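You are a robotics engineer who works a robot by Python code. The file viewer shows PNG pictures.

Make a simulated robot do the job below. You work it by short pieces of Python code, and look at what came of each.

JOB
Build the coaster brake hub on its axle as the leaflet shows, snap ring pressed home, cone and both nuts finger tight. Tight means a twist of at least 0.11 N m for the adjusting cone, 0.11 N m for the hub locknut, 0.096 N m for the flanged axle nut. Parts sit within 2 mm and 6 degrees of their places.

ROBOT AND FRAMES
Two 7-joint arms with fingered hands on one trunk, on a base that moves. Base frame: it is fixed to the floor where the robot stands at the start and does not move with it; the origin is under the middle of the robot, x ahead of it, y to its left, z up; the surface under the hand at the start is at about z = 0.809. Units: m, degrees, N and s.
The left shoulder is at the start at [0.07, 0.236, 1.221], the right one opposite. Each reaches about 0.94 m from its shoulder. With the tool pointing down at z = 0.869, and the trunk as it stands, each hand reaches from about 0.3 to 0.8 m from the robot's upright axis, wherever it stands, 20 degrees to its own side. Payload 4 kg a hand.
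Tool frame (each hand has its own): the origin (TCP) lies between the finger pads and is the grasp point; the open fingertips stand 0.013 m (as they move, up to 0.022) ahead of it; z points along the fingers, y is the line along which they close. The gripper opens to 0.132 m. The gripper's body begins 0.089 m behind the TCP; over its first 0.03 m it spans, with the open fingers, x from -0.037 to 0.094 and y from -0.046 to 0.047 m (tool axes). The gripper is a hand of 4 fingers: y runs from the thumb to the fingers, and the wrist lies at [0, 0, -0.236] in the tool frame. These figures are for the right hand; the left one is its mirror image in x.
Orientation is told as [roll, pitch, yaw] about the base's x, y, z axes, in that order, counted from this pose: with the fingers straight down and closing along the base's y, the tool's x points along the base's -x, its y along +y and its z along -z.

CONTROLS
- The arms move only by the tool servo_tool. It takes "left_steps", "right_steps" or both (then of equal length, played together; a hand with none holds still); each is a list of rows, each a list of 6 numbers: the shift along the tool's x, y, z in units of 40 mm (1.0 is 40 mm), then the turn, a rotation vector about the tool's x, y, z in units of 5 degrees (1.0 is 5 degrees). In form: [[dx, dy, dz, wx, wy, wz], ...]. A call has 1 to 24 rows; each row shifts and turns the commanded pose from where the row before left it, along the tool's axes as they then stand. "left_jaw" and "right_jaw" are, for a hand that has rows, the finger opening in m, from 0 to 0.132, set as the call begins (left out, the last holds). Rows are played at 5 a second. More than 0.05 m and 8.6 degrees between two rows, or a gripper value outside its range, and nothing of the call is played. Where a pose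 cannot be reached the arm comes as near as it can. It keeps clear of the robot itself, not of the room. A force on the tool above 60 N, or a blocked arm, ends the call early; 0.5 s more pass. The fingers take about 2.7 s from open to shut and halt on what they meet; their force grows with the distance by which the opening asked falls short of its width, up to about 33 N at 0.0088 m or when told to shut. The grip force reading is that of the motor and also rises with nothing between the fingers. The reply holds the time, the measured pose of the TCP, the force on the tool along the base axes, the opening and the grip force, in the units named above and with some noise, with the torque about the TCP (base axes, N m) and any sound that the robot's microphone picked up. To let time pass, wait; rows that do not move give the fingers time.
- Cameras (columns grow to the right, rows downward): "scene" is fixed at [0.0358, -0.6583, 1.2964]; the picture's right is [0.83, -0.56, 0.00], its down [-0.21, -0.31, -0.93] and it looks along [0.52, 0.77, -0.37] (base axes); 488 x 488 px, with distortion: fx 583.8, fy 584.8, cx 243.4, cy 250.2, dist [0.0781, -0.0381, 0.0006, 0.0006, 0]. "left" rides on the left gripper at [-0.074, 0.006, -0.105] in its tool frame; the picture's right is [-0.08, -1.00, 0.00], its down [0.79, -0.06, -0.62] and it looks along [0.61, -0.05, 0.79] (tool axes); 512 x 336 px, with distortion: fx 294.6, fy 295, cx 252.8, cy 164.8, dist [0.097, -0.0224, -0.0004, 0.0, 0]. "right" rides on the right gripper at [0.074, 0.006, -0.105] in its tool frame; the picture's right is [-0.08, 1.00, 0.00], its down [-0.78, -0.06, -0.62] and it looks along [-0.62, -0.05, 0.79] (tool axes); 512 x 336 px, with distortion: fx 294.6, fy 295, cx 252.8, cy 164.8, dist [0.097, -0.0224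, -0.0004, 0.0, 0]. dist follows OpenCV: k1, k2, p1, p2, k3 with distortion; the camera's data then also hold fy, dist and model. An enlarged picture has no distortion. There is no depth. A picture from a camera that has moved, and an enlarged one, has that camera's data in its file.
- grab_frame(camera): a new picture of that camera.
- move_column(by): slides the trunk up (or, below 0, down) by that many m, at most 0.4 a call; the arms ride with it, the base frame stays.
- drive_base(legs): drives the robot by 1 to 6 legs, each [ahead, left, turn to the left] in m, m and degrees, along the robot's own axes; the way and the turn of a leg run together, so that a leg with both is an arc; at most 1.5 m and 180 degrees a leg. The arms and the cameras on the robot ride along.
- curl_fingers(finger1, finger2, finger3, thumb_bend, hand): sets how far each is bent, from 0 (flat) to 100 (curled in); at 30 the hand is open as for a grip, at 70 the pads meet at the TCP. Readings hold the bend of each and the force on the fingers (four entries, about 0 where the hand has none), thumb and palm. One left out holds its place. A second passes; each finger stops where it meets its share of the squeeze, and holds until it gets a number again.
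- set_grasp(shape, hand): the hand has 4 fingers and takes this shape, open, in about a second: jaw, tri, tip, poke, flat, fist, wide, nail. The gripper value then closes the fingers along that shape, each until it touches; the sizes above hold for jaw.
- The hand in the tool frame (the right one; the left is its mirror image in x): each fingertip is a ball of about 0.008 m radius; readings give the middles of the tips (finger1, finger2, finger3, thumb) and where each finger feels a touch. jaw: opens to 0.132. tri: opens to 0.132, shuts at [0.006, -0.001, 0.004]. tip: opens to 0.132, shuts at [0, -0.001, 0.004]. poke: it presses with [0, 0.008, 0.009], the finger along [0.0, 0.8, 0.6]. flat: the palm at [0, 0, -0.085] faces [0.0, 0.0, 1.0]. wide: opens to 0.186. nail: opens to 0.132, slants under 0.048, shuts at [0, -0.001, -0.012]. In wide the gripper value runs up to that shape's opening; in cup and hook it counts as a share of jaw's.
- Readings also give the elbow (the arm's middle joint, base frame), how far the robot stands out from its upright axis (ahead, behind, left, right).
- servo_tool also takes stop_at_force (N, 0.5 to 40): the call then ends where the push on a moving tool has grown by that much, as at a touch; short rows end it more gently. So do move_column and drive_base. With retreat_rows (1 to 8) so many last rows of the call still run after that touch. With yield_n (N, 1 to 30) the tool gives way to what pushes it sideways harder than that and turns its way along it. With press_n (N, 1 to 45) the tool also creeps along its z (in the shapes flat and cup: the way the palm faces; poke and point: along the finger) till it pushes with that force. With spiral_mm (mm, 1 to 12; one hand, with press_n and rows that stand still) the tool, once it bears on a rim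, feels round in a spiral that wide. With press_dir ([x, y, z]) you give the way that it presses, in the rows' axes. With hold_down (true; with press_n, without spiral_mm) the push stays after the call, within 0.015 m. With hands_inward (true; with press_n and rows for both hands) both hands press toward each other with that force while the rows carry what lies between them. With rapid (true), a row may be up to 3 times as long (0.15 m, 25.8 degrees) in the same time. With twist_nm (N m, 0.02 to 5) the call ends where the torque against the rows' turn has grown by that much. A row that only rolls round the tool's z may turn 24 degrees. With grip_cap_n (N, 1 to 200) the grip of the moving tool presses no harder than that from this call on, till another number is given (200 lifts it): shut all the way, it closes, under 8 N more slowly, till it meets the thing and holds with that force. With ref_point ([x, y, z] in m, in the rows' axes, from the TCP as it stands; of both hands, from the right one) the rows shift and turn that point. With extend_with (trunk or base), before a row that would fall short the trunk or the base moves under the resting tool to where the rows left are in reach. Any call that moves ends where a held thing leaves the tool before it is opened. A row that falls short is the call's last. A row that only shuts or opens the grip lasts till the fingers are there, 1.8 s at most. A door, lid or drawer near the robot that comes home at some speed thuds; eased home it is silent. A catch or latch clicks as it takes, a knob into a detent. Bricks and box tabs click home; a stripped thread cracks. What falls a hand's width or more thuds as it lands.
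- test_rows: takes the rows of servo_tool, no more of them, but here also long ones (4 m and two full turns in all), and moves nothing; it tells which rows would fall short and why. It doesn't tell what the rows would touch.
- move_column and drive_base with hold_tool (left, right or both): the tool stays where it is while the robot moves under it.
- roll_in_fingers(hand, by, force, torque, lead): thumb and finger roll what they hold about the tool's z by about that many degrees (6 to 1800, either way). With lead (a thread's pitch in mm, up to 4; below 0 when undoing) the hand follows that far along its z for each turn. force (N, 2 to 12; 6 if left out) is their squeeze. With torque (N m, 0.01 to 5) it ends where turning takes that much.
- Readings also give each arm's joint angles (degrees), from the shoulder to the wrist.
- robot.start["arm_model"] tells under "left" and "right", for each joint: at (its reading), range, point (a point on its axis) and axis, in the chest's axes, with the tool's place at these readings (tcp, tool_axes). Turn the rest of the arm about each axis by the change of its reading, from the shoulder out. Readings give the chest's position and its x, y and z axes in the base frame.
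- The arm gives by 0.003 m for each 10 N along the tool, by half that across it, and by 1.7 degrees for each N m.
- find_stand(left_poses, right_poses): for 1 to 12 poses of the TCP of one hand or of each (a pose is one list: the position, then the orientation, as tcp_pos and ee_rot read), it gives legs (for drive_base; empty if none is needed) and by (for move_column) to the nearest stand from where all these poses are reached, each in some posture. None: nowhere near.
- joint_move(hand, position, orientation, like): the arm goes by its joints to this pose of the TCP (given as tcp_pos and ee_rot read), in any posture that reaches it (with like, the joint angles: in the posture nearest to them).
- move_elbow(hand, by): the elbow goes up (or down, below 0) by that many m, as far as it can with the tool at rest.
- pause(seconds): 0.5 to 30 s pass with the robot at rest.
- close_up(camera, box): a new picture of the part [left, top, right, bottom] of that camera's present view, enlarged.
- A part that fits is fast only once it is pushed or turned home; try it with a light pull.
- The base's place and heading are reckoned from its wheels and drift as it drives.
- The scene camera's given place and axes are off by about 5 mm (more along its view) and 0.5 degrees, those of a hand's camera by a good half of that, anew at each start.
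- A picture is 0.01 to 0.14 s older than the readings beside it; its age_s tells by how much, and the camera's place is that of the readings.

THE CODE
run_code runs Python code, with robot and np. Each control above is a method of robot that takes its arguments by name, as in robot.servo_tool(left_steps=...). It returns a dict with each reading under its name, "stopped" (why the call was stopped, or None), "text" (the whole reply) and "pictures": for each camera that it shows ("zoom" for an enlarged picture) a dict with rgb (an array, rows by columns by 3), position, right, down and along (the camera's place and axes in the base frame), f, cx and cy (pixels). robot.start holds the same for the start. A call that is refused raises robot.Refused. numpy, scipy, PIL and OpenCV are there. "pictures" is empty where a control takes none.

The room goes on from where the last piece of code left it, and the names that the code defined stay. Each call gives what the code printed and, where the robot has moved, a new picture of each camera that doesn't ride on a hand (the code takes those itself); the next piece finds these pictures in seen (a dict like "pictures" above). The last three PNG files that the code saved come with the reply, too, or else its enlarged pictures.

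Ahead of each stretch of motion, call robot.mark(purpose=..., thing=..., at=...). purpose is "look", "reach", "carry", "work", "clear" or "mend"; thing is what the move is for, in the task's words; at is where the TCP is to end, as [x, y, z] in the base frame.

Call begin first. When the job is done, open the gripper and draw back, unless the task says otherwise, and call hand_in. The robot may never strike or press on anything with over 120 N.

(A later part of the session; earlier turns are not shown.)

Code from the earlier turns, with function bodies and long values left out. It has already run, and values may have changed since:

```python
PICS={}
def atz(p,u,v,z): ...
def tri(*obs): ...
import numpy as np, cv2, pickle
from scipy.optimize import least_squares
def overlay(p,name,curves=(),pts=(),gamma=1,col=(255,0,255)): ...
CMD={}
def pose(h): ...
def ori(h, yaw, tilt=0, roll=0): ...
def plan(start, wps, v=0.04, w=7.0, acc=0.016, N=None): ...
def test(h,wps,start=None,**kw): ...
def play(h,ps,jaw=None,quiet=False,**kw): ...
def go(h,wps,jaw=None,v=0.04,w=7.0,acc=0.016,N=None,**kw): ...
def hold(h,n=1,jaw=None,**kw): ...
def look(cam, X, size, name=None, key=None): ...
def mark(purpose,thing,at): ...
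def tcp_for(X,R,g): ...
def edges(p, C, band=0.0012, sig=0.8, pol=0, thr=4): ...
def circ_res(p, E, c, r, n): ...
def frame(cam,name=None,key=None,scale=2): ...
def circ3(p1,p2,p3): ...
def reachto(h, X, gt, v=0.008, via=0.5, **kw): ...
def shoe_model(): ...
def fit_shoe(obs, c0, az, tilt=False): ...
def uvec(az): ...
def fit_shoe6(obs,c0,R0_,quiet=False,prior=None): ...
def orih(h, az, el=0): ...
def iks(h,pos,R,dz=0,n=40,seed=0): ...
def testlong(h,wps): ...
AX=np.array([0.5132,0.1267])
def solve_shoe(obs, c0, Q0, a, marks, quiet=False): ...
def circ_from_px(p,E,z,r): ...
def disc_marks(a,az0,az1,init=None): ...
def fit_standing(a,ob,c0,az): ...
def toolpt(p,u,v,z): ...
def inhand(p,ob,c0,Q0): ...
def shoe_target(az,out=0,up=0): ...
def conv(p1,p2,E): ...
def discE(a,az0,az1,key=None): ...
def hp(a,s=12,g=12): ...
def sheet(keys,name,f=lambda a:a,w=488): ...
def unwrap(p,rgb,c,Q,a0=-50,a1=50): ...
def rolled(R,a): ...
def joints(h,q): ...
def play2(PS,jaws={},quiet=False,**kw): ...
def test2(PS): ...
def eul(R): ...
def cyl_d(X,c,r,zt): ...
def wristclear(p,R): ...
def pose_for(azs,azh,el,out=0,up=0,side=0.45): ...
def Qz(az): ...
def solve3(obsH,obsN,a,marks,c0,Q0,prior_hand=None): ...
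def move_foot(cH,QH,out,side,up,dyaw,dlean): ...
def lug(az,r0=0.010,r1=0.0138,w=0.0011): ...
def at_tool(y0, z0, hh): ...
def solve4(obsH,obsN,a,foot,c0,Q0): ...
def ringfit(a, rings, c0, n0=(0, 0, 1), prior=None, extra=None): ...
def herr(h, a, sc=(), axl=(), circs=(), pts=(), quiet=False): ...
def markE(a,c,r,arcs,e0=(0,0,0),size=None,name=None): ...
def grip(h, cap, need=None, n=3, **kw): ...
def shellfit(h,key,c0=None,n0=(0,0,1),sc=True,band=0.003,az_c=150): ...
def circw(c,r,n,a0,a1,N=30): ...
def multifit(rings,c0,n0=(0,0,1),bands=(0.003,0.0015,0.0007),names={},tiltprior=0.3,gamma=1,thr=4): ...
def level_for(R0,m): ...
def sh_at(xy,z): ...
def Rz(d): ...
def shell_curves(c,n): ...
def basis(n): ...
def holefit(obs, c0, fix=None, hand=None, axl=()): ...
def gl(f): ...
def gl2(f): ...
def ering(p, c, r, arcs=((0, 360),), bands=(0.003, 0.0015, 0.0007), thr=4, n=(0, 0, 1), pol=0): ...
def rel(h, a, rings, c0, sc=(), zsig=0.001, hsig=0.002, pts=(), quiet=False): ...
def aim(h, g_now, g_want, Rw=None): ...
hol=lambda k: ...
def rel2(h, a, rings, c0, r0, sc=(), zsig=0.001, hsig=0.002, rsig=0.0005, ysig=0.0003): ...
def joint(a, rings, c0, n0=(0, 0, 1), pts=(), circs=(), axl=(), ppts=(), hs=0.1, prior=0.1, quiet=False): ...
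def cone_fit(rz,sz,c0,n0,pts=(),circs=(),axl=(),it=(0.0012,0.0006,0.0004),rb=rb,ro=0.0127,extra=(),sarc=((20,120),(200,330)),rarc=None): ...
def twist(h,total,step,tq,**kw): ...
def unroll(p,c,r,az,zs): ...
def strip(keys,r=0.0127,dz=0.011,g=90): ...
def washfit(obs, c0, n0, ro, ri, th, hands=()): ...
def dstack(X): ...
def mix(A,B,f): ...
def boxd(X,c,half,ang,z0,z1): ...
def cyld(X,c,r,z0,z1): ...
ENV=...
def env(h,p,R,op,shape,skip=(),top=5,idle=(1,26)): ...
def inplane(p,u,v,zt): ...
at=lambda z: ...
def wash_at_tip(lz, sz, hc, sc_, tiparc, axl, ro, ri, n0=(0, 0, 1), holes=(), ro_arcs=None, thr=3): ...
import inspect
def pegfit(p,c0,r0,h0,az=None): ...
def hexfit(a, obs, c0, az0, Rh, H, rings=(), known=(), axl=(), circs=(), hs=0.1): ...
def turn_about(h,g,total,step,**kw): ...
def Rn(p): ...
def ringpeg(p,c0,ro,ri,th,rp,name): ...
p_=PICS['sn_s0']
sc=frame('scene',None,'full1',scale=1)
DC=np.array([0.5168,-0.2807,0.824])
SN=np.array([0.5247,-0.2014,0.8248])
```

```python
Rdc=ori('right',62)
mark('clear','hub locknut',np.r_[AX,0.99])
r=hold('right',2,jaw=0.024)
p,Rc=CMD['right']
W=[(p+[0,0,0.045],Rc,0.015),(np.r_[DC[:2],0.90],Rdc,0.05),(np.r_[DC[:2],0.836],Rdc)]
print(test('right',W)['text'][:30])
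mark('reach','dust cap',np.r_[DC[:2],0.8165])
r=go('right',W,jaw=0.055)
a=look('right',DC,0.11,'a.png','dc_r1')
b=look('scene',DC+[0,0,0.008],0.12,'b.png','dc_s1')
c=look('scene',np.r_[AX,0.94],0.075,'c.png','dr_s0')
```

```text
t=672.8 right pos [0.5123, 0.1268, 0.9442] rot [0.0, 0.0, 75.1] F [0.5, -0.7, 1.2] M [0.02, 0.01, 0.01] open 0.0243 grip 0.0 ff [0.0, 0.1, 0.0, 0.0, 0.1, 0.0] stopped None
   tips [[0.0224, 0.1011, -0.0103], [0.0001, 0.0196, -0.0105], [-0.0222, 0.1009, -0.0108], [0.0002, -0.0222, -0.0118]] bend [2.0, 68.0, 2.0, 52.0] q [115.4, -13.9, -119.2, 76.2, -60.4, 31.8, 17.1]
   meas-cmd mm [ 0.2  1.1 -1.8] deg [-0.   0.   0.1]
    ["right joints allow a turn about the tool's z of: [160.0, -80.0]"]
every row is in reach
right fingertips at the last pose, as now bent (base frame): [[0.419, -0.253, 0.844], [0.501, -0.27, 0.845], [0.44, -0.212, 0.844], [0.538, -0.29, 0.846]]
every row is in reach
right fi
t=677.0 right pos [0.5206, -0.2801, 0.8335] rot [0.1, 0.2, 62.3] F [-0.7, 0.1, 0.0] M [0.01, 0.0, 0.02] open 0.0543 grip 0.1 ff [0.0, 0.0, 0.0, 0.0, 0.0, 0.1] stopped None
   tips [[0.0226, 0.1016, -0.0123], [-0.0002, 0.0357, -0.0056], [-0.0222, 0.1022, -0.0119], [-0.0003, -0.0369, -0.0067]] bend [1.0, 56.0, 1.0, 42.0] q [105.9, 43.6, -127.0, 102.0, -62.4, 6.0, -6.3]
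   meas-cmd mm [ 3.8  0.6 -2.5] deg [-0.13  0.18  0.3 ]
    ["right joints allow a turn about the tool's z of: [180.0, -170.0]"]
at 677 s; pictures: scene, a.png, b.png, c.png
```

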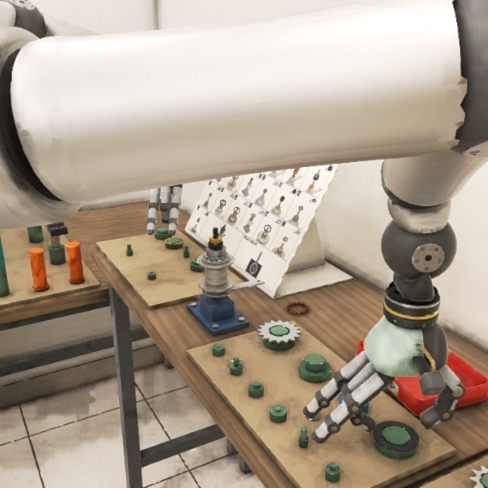

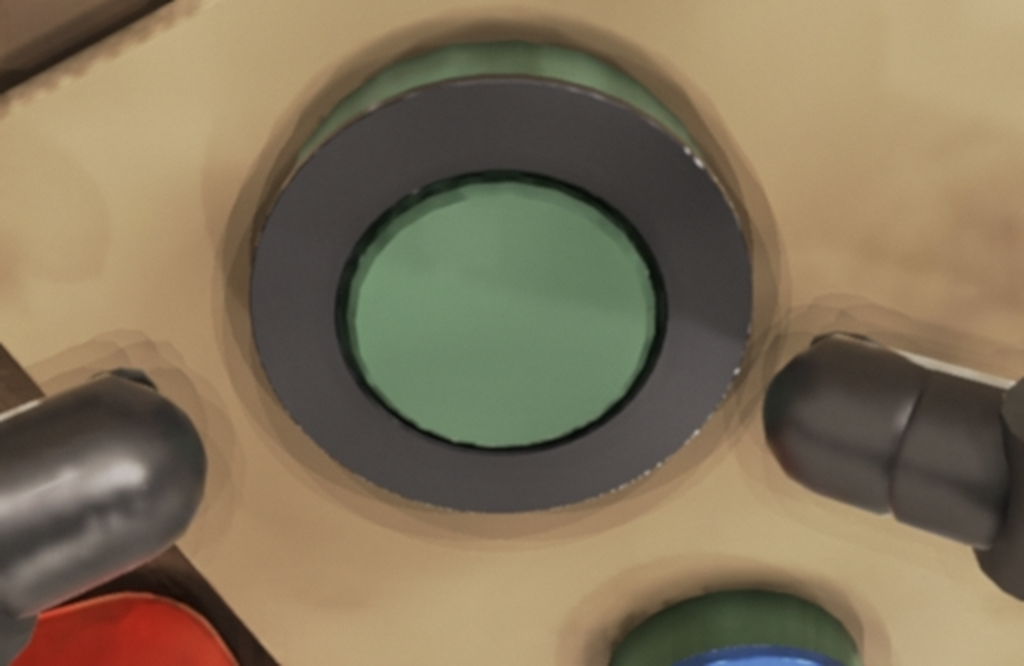

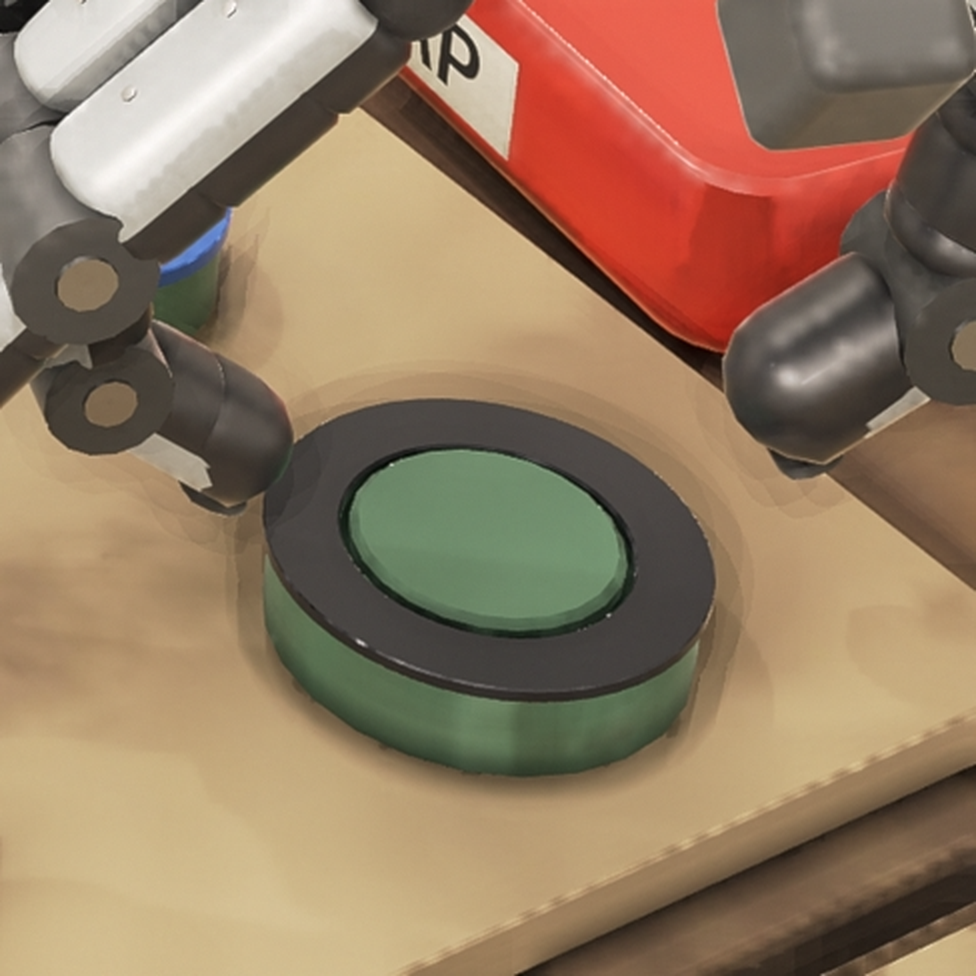

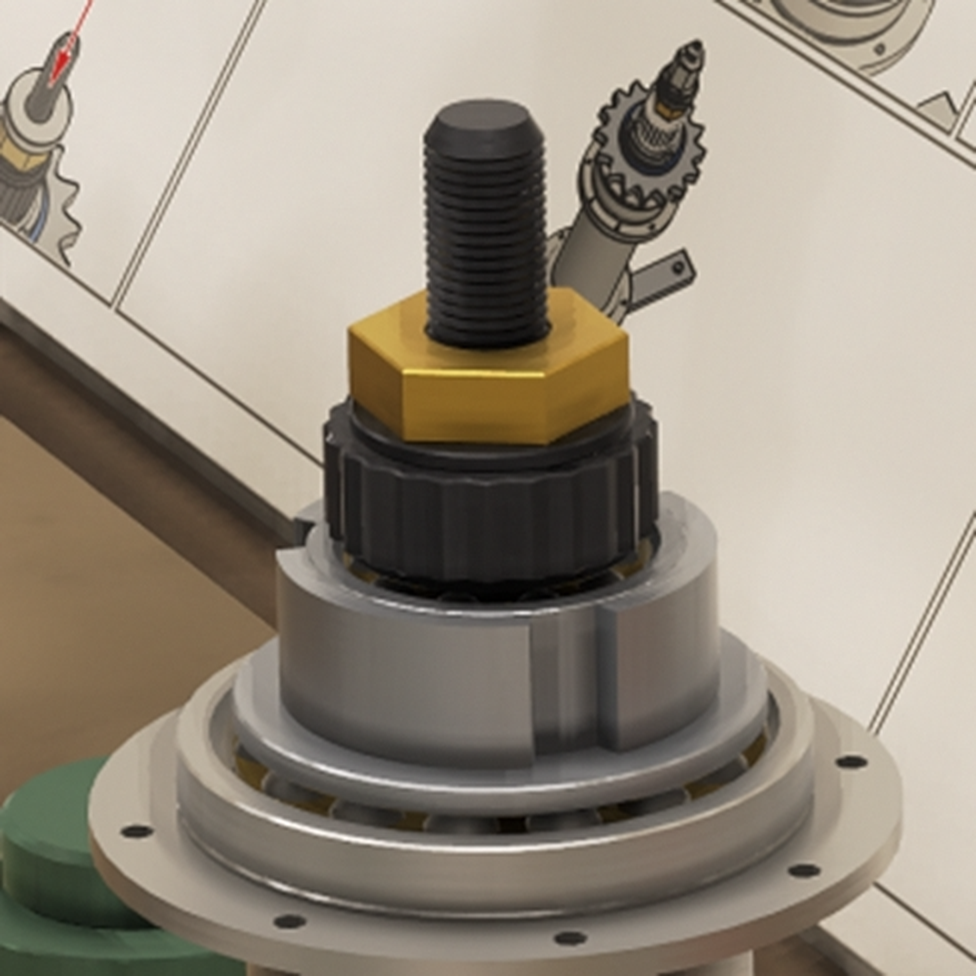

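```python
a=PICS['dc_r1']; b=PICS['dc_s1']; a['dp']=np.zeros(6)
Ea,_=ering(a,atz(a,501,305,DC[2]),0.0267,arcs=((-30,150),),bands=(0.002,0.001,0.0005))
Eb,_=ering(b,DC,0.0267,arcs=((-50,130),),bands=(0.001,0.0005))
Ea2,_=ering(a,atz(a,501,305,DC[2]),0.0177,arcs=((160,330),),bands=(0.0006,0.0004),pol=0)
c,e,g,r_=rel2('right',a,[(a,Ea,1,0),(b,Eb,1,0)],DC,0.0267,sc=[(b,(0,0.0357,-0.0056),229,441),(b,(0,-0.0369,-0.0067),803,385)],zsig=0.0005,rsig=0.0003)
overlay(a,'o1.png',[circw(c,r_,(0,0,1),0,360,60),circw(c,0.0177,(0,0,1),0,360,60)])
print('tips in picture',[inplane(a,*u,z)*1000 for u,z in (((207,465),-0.0067),((764,412),-0.0056))])
```

```text
part [ 0.5168 -0.2806  0.824 ] r 26.81 hand err [-0.6  1.5  0.5] in tool [ 3.3  1.9 10. ] chi 22.3
tips in picture [array([ -0.7157, -27.8306,  -6.7   ]), array([ 0.8451, 27.4051, -5.6   ])]
at 677 s; pictures: o1.png
```

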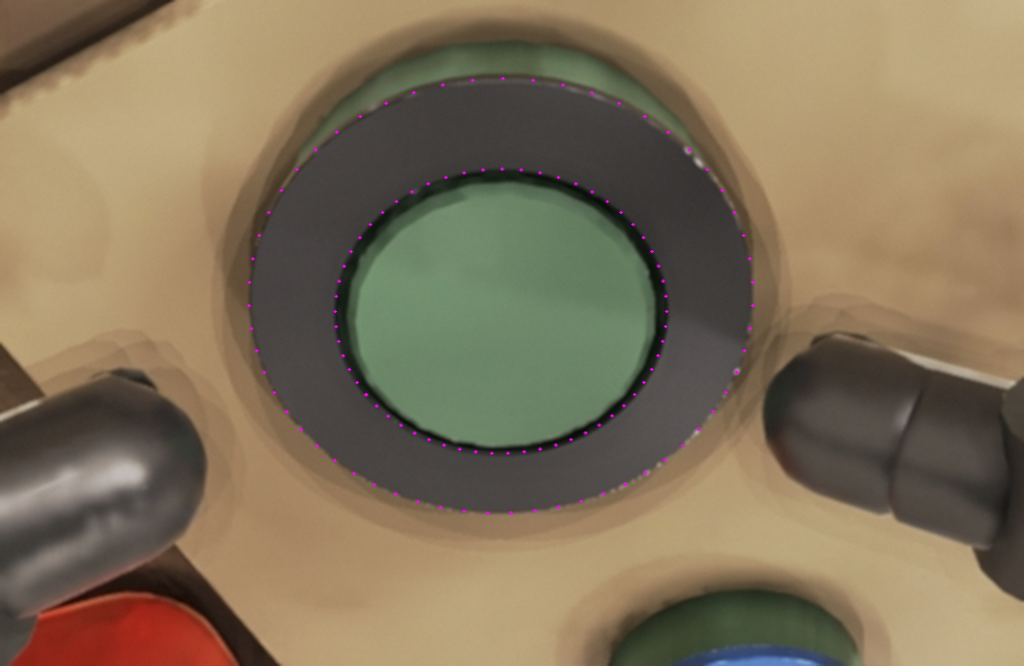

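```python
pt=aim('right',g,[0,-0.0004,-0.0053],Rdc); p,Rc=CMD['right']; d=pt-p; print(d*1000)
r=play('right',[(p+np.r_[d[:2]*min(1,f*2.2),d[2]*f],Rdc) for f in (0.15,0.35,0.6,0.8,0.93,1)],jaw=0.058)
a=look('right',DC,0.11,'a.png','dc_r2')
b=look('scene',DC+[0,0,0.002],0.12,'b.png','dc_s2')
```

```text
[ -3.5986  -1.8311 -15.305 ]
t=678.5 right pos [0.5154, -0.2813, 0.8187] rot [0.2, 0.2, 62.3] F [-0.5, 0.2, -0.5] M [0.01, -0.02, 0.01] open 0.0578 grip 0.0 ff [0.0, 0.1, 0.0, 0.1, 0.0, 0.0] stopped None
   tips [[0.0226, 0.1016, -0.0123], [0.0003, 0.037, -0.0026], [-0.0222, 0.1022, -0.0119], [-0.0005, -0.0395, -0.0052]] bend [1.0, 54.0, 1.0, 42.0] q [104.1, 43.7, -127.3, 101.9, -61.2, 4.5, -6.4]
   meas-cmd mm [ 2.2  1.2 -2. ] deg [-0.08  0.27  0.3 ]
    ["right joints allow a turn about the tool's z of: [180.0, -170.0]"]
at 679 s; pictures: scene, a.png, b.png
```

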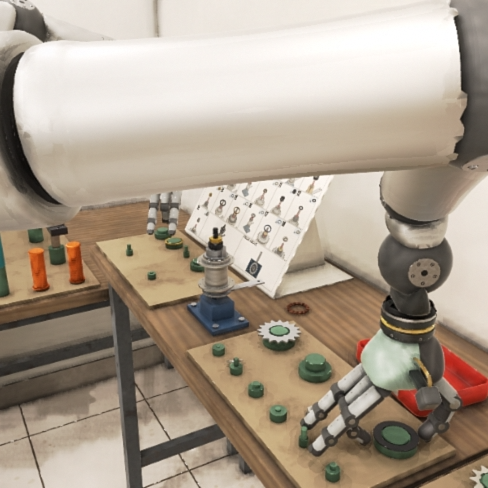

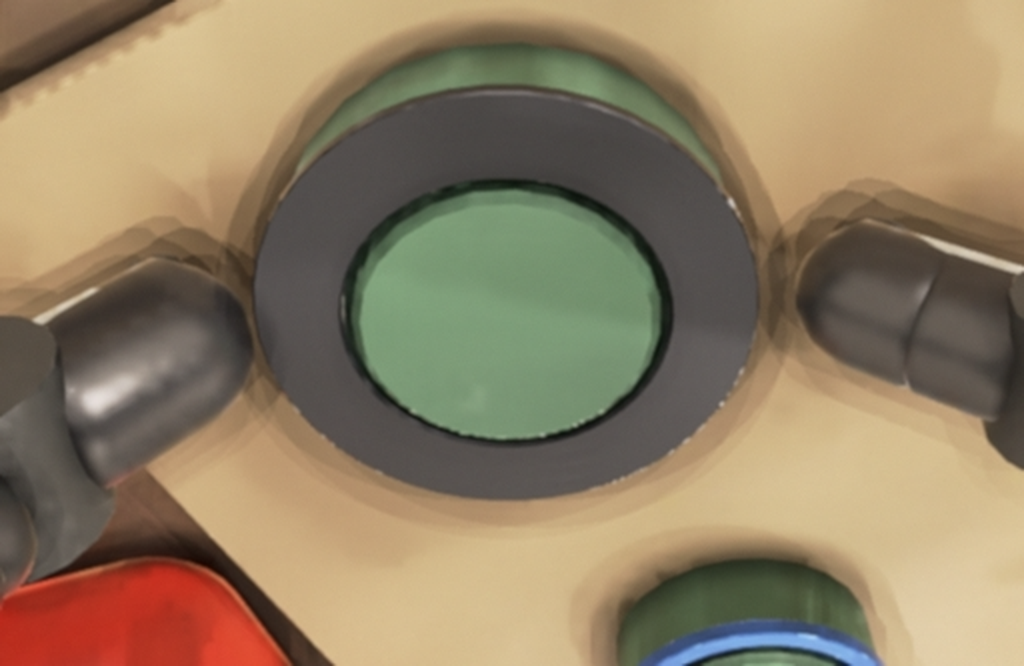

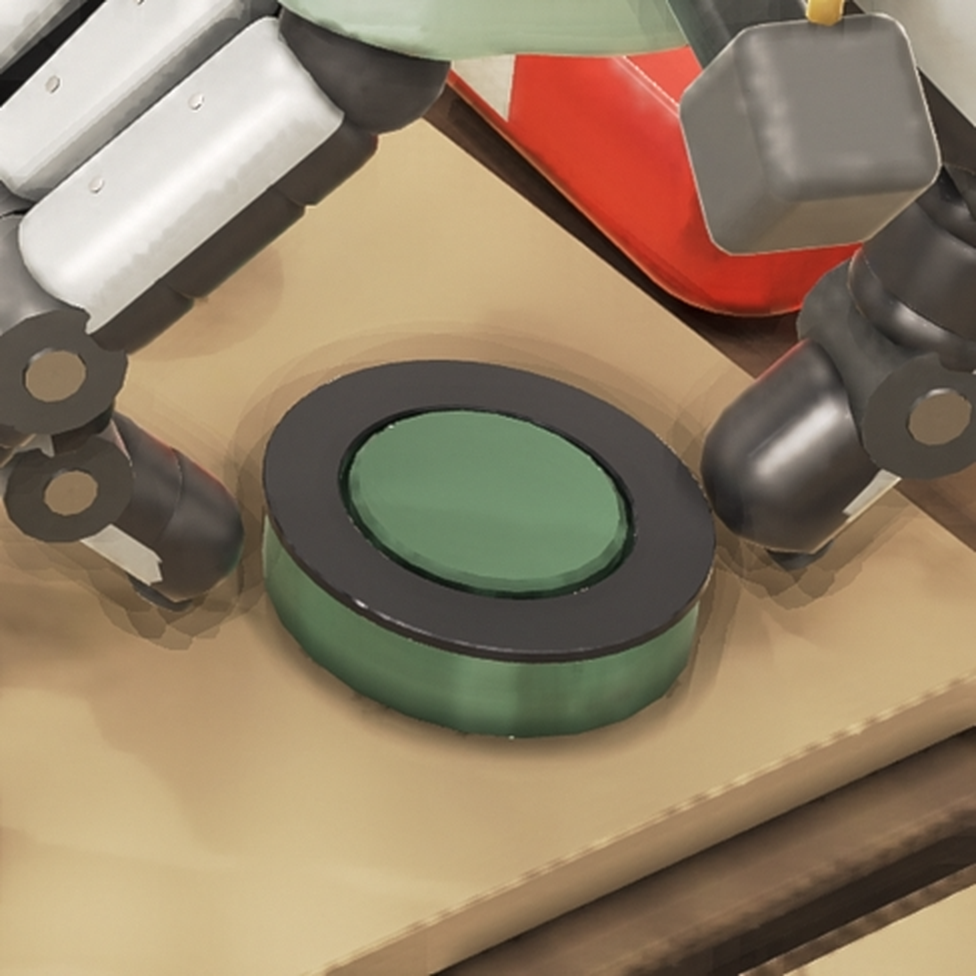

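```python
a=PICS['dc_r2']; b=PICS['dc_s2']; a['dp']=np.zeros(6)
Ea,_=ering(a,atz(a,506,300,DC[2]),0.0267,arcs=((-10,140),),bands=(0.002,0.001,0.0005))
Eb,_=ering(b,DC,0.0267,arcs=((-20,130),),bands=(0.001,0.0005))
Ea2,_=ering(a,atz(a,506,305,DC[2]),0.0177,arcs=((160,330),),bands=(0.0006,0.0004),pol=0)
c,e,g,r_=rel2('right',a,[(a,Ea,1,0),(a,Ea2,0.0177/0.0267,0),(b,Eb,1,0)],DC,0.0267,sc=[(b,(0,0.037,-0.003),181,538),(b,(0,-0.0395,-0.0048),780,475)],zsig=0.0005,rsig=0.0003)
overlay(a,'o1.png',[circw(c,r_,(0,0,1),0,360,60),circw(c,0.0177,(0,0,1),0,360,60)])
print('tips in picture',[inplane(a,*u,z)*1000 for u,z in (((253,345),-0.005),((797,298),-0.003))])
```

```text
part [ 0.5168 -0.2805  0.824 ] r 26.75 hand err [-0.1  1.5 -0. ] in tool [ 0.  -1.7 -5.3] chi 19.5
tips in picture [array([ -1.0379, -29.2913,  -5.    ]), array([-0.6437, 29.7969, -3.    ])]
at 679 s; pictures: o1.png
```

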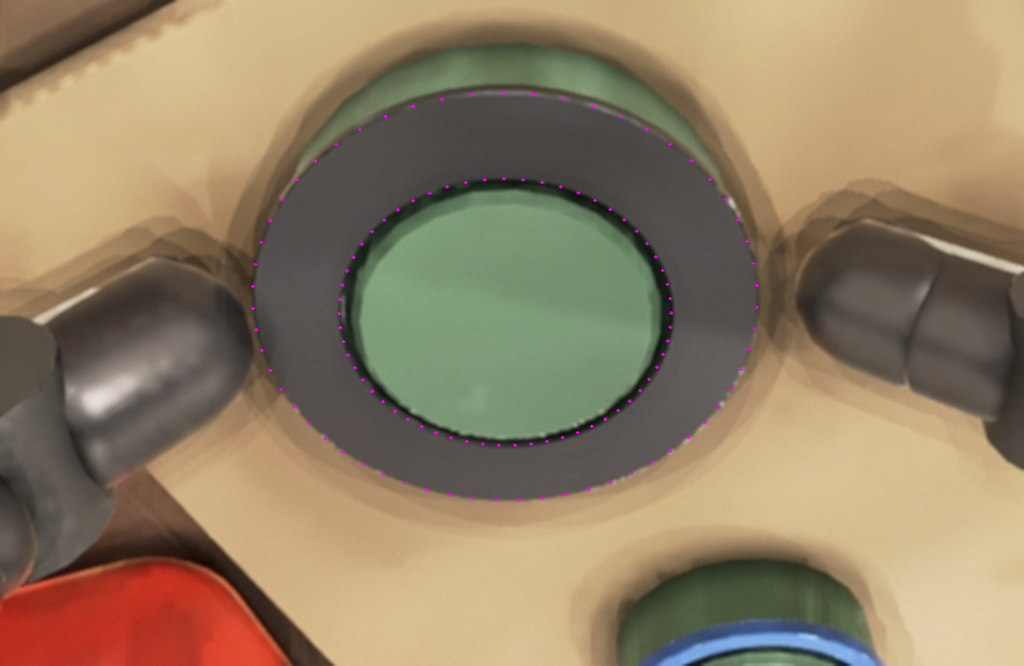

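```python
p,Rc=CMD['right']; d=pose('right')[1]@np.array([0,-0.0013,0]); d[2]=0.0002
r=play('right',[(p+d,Rc)],quiet=True)
print(grip('right',5,n=2))
a=look('right',DC,0.11,'a.png','dc_r3')
b=look('scene',DC+[0,0,0.002],0.10,'b.png','dc_s3')
```

```text
t=680.7 right pos [0.5161, -0.2807, 0.8182] rot [0.1, 0.2, 62.4] F [-1.3, 0.7, 1.3] M [0.02, -0.05, 0.0] open 0.0461 grip 5.5 ff [0.0, 4.8, 0.2, 0.0, 4.6, 0.0] stopped None
   tips [[0.0224, 0.0902, -0.0029], [0.0007, 0.0294, -0.0116], [-0.023, 0.0904, -0.0026], [0.0001, -0.0336, -0.0109]] bend [14.0, 61.0, 14.0, 42.0] q [104.2, 43.8, -127.3, 101.7, -61.2, 4.5, -6.6]
   meas-cmd mm [ 1.7  2.4 -2.7] deg [-0.13  0.18  0.4 ]
    ["right joints allow a turn about the tool's z of: [180.0, -170.0]"]
touch [None, [-0.002, 0.0253, -0.0029], None, [-0.0005, -0.0277, -0.0027]]
True
at 681 s; pictures: scene, a.png, b.png
```

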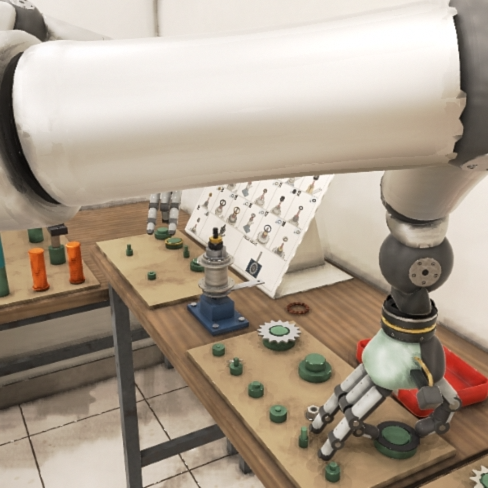

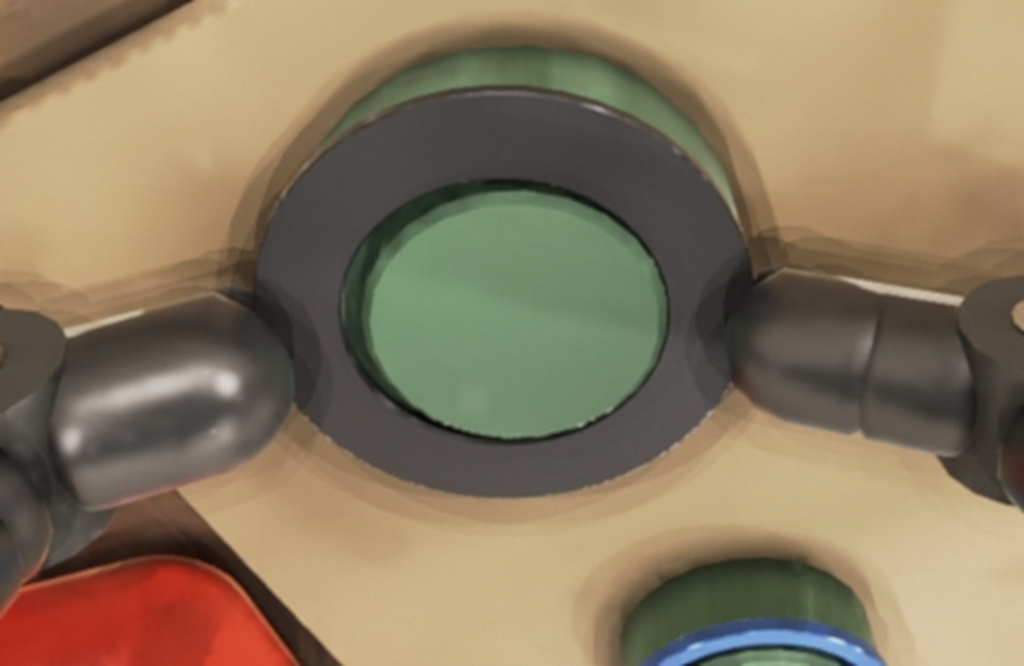

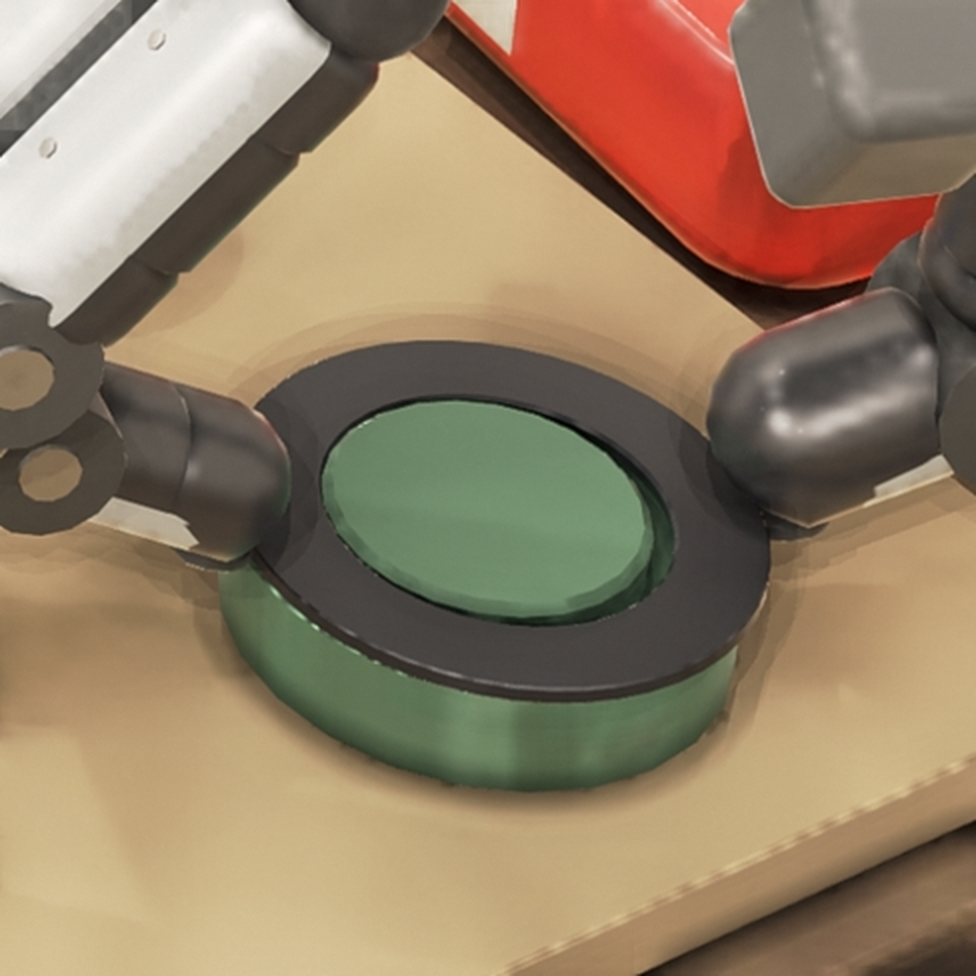

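```python
mark('carry','dust cap',np.r_[AX,0.921])
p,Rc=CMD['right']
r=play('right',[(p+[0,0,z],Rdc) for z in (0.002,0.006,0.013,0.021,0.029,0.035)])
X=pose('right')[0]+[0,0,0.005]
a=look('right',X,0.11,'a.png','dc_r4')
b=look('scene',X,0.10,'b.png','dc_s4')
```

```text
t=682.3 right pos [0.5162, -0.2813, 0.8528] rot [0.1, 0.2, 62.4] F [0.7, -0.3, 0.6] M [0.02, 0.04, 0.0] open 0.0453 grip 4.9 ff [0.1, 3.8, 0.1, 0.0, 6.0, 0.1] stopped None
   tips [[0.023, 0.0818, 0.0011], [0.0007, 0.0294, -0.0116], [-0.0225, 0.0819, 0.0018], [0.0001, -0.0336, -0.0109]] bend [23.0, 61.0, 23.0, 42.0] q [108.0, 45.0, -125.7, 103.9, -65.0, 6.8, -5.9]
   meas-cmd mm [ 1.8  1.8 -3.1] deg [-0.13  0.18  0.4 ]
    ["right joints allow a turn about the tool's z of: [180.0, -170.0]"]
at 682 s; pictures: scene, a.png, b.png
```

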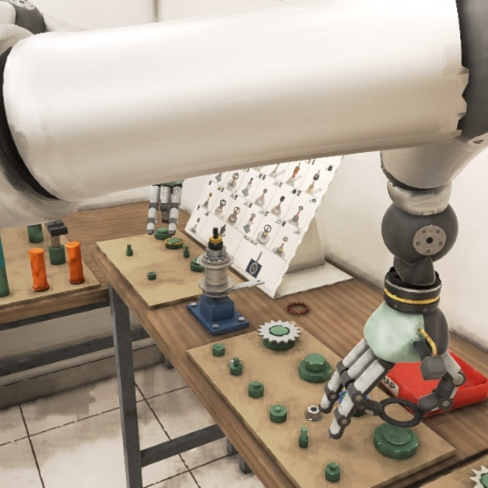

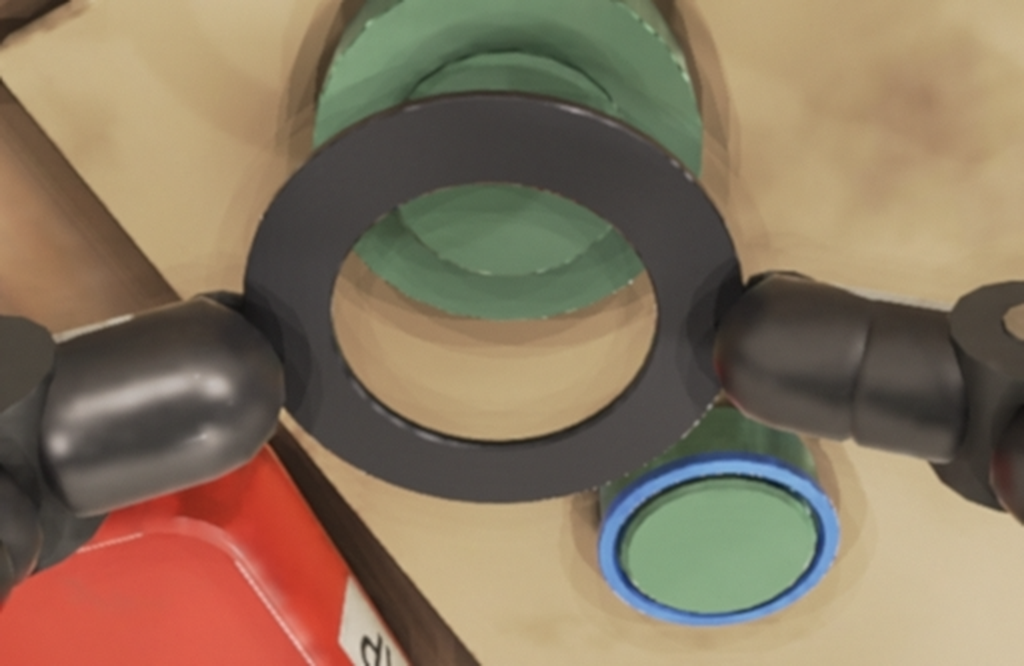

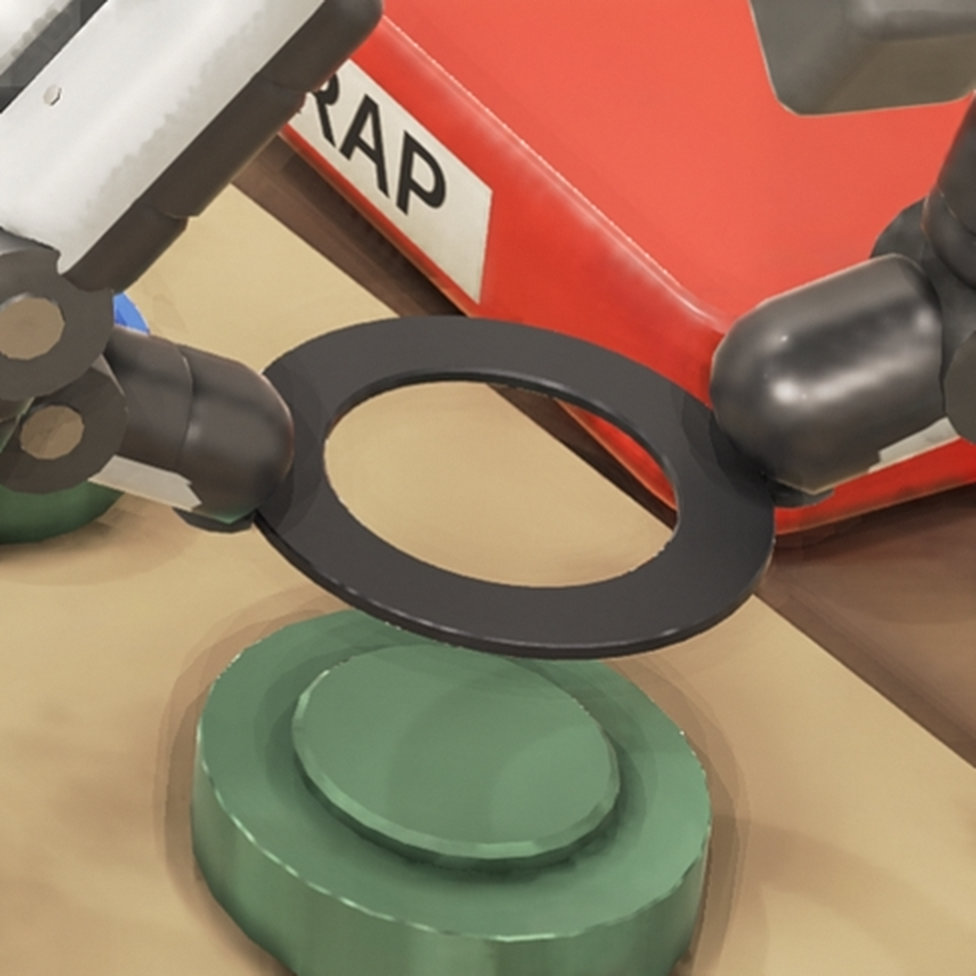

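```python
def flat_edges(p,c,n,ro,ri,th,bd,half=55,thr=3,parts=('of','on','in','if')):
    v=p['position']-c; az=np.degrees(np.arctan2(v[1],v[0])); n=np.array(n,float); out=[]
    for k,r,d,a0 in (('of',ro,0,az+180),('on',ro,th,az),('in',ri,0,az),('if',ri,th,az+180)):
        if k not in parts: continue
        h_=half if k[0]=='o' else 80
        E=edges(p,circw(c-n*d,r,n,a0-h_,a0+h_),bd,thr=thr)[0]
        if len(E)>3: out.append((p,E,r,d))
    return out
def flatfit(a,b,ca,cb,z0,ro,ri,th,n0=(0,0,1),pa=('of','on','in','if'),pb=('of','on','in','if'),show=True,half=55,**kw):
    # ca, cb: rough centre pixels of the top face in the hand and the scene picture
    a['dp']=np.zeros(6); c=np.array(tri((a,*ca),(b,*cb))[0] if isinstance(tri((a,*ca),(b,*cb)),tuple) else tri((a,*ca),(b,*cb)))
    cA=atz(a,*ca,z0); cB=atz(b,*cb,z0); n=np.array(n0,float)
    for i,bd in enumerate((0.0012,0.0007,0.0004)):
        RG=flat_edges(a,cA,n,ro,ri,th,bd,half,parts=pa)+flat_edges(b,cB,n,ro,ri,th,bd,half,parts=pb)
        c,n,g,m,e=joint(a,RG,cB,n,quiet=i<2,**kw); cA=cB=c
    if show:
        cv=[circw(c,ri,n,0,360,48),circw(c,ro,n,0,360,60)]
        overlay(a,'o1.png',cv,gamma=0.75); overlay(b,'o2.png',cv,gamma=0.75)
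    return c,n,g,m,e
a=PICS['dc_r4']; b=PICS['dc_s4']
c,n,gD,mD,e=flatfit(a,b,(494,305),(502,478),0.858,0.0267,0.0176,0.0015)
print(c)
```

```text
top-TIP [   2.3 -410.1 -109.4] n [ 0.009 -0.004  1.   ] tilt 0.6 hand [ 0.6  3.9 -0.4] in tool [ 5.9 -1.6 -8.4] [ 0.002 -0.008 -1.   ] maxres 0.39
[ 0.5155 -0.2834  0.8608]
at 682 s; pictures: o1.png, o2.png
```

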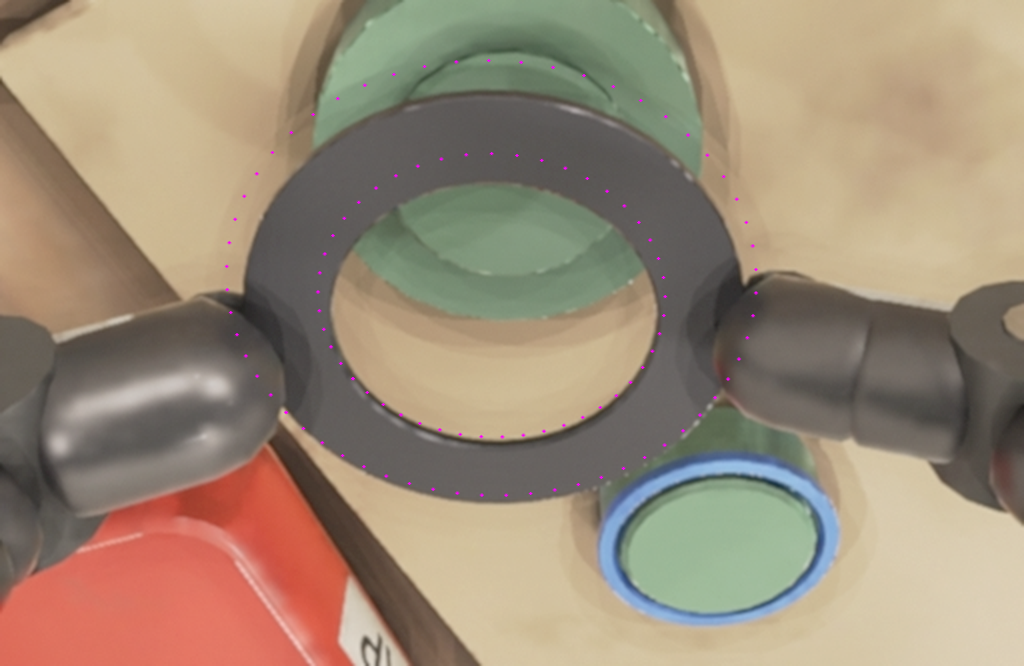

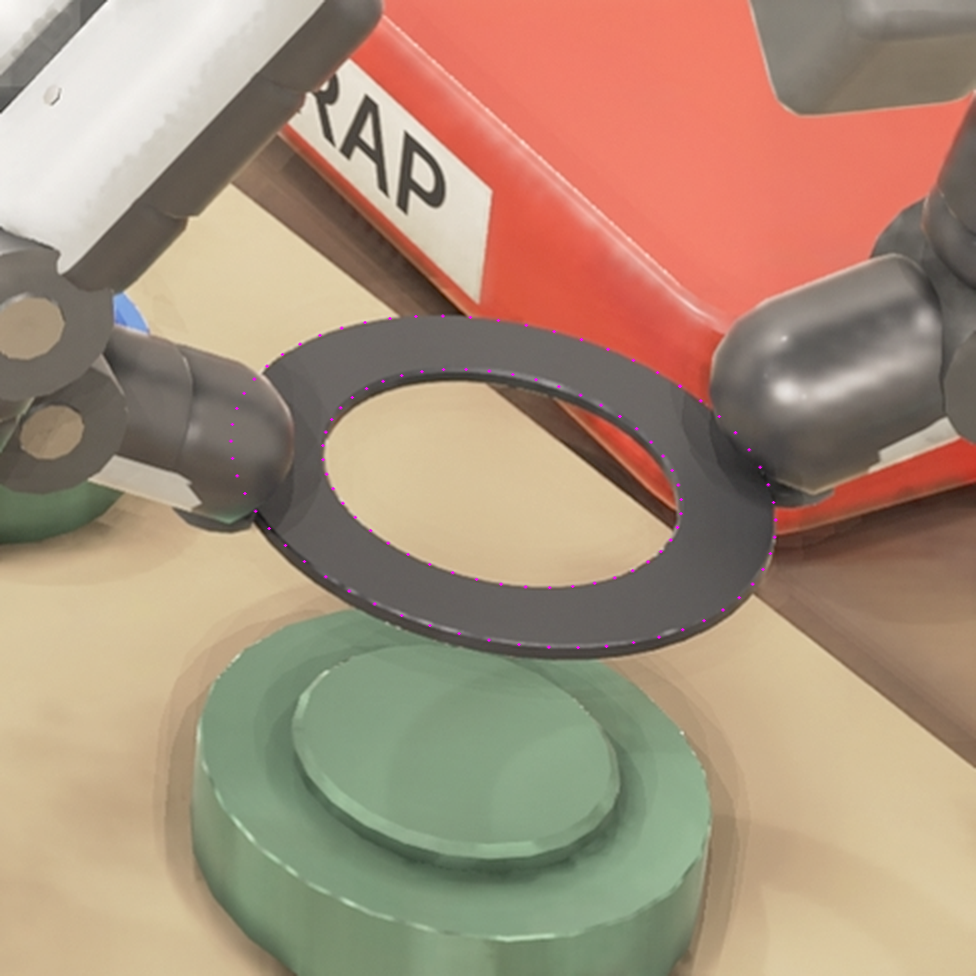

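```python
def flat_one(p,c,n,ro,ri,th,parts=('of','on','in','if'),half=55,bands=(0.002,0.001,0.0005,0.0004)):
    c=np.array(c,float); n=np.array(n,float)
    for bd in bands:
        RG=flat_edges(p,c,n,ro,ri,th,bd,half,parts=parts)
        def un(x):
            m=n+[x[3]/30,x[4]/30,0]; return c+x[:3]/1000,m/np.linalg.norm(m)
        def f(x):
            cc,m=un(x); return np.concatenate([circ_res(p,E,cc-m*d,r,m)*1000 for _,E,r,d in RG]+[x[:3]*0.03,x[3:]*0.3])
        s=least_squares(f,np.zeros(5),loss='cauchy',f_scale=max(0.1,bd*150)); c,n=un(s.x)
    out=[]
    for _,E,r,d in RG:
        E=E[np.abs(circ_res(p,E,c-n*d,r,n))<0.00025]
        if len(E)>2: out.append((p,E,r,d))
    return out,c,n
def flatfit(a,b,ca,cb,z0,ro,ri,th,n0=(0,0,1),pa=('of','on','in','if'),pb=('of','on','in','if'),show=True,half=55,extra=(),**kw):
    a['dp']=np.zeros(6)
    RA,cA,nA=flat_one(a,atz(a,*ca,z0),n0,ro,ri,th,pa,half); RB_,cB,nB=flat_one(b,atz(b,*cb,z0),n0,ro,ri,th,pb,half)
    c,n,g,m,e=joint(a,RA+RB_,cA,nB,**kw)
    if show:
        cv=[circw(c,ri,n,0,360,48),circw(c,ro,n,0,360,60)]+list(extra)
        overlay(a,'o1.png',cv,gamma=0.75); overlay(b,'o2.png',cv,gamma=0.75)
    return c,n,g,m,e
c,n,gD,mD,e=flatfit(a,b,(494,316),(502,476),0.858,0.0267,0.0176,0.0015)
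print(c)
```

```text
top-TIP [   4.8 -408.1 -111.7] n [ 0.006 -0.008  1.   ] tilt 0.6 hand [0.3 1.1 1.5] in tool [ 0.4 -1.9 -4.2] [ 0.008 -0.007 -1.   ] maxres 0.15
[ 0.518  -0.2814  0.8585]
at 682 s; pictures: o1.png, o2.png
```

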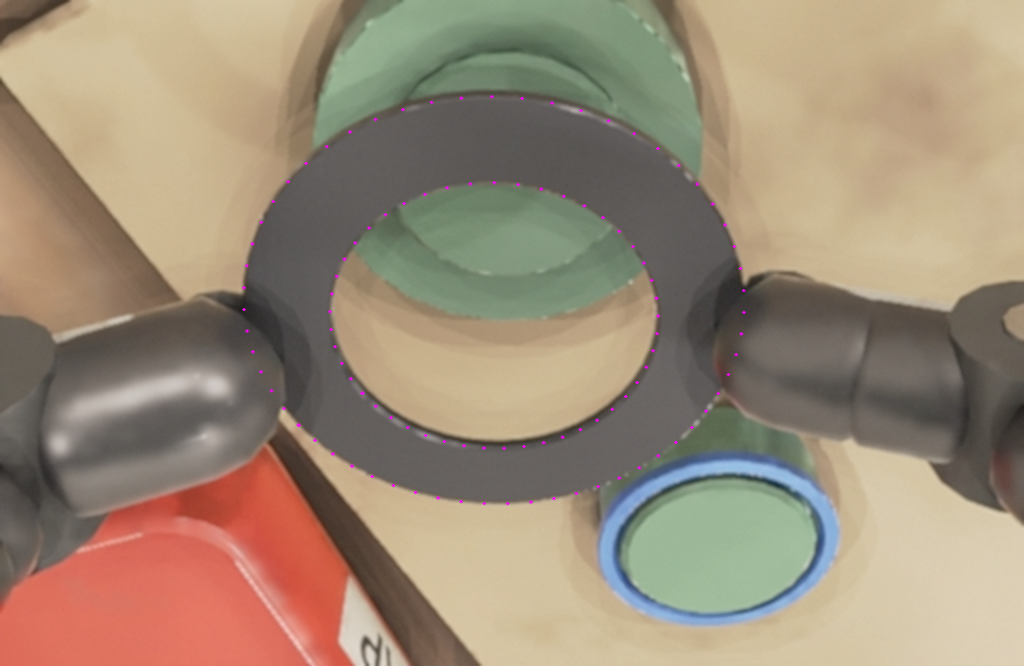

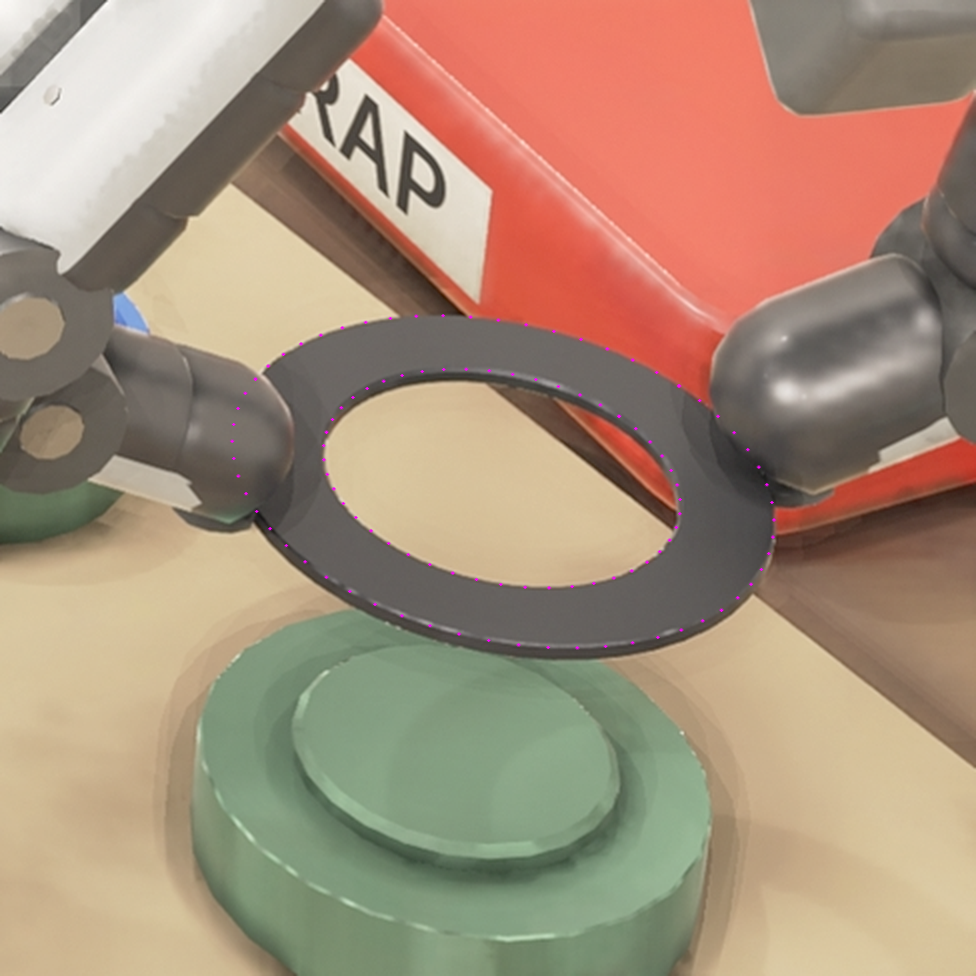

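```python
pt=tcp_for(np.r_[AX,0.953],Rdc,gD)+[0,-0.001,0.001]
p,Rc=CMD['right']
W=[(np.r_[p[0],p[1]+0.06,0.94],Rdc,0.06),(np.r_[pt[0],pt[1]-0.09,0.992],Rdc,0.03),(np.r_[pt[:2],0.992],Rdc,0.010),(pt,Rdc)]
print(test('right',W)['text'][:30])
ps=plan(CMD['right'],W,v=0.035,acc=0.010); print(len(ps)); print(np.array([q for q,_ in ps])[-12:].round(4))
```

```text
every row is in reach
right fingertips at the last pose, as now bent (base frame): [[0.429, 0.146, 0.947], [0.486, 0.142, 0.96], [0.45, 0.187, 0.947], [0.541, 0.113, 0.96]]
every row is in reach
right fi
19
[[ 0.5131 -0.0983  0.965 ]
 [ 0.5127 -0.0647  0.9717]
 [ 0.5124 -0.0312  0.9784]
 [ 0.5121  0.002   0.985 ]
 [ 0.5118  0.0314  0.9899]
 [ 0.5117  0.0606  0.9919]
 [ 0.5117  0.0906  0.992 ]
 [ 0.5117  0.1125  0.992 ]
 [ 0.5117  0.1255  0.9881]
 [ 0.5117  0.1269  0.9728]
 [ 0.5117  0.1269  0.9565]
 [ 0.5117  0.1269  0.9498]]
at 682 s; pictures: scene
```

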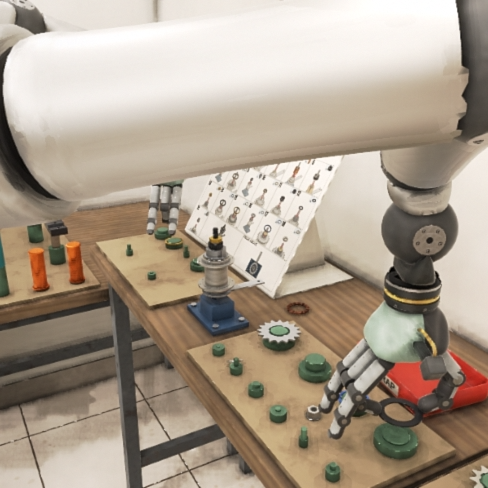

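```python
r=go('right',W,v=0.035,acc=0.010)
a=look('right',np.r_[AX,0.945],0.10,'a.png','dc_r5')
b=look('scene',np.r_[AX,0.945],0.085,'b.png','dc_s5')
```

```text
t=687.1 right pos [0.5132, 0.1273, 0.9495] rot [0.1, -0.2, 62.4] F [0.3, -0.1, -0.1] M [0.01, -0.02, 0.01] open 0.0449 grip 4.4 ff [0.0, 3.2, 0.0, 0.0, 6.1, 0.0] stopped None
   tips [[0.023, 0.0818, 0.0011], [-0.0001, 0.029, -0.0101], [-0.0225, 0.0819, 0.0018], [0.0001, -0.0336, -0.0109]] bend [22.0, 61.0, 22.0, 42.0] q [112.1, -12.7, -113.7, 74.1, -67.5, 28.2, 25.7]
   meas-cmd mm [ 1.5  0.4 -0.3] deg [ 0.22 -0.    0.4 ]
    ["right joints allow a turn about the tool's z of: [150.0, -110.0]"]
at 687 s; pictures: scene, a.png, b.png
```

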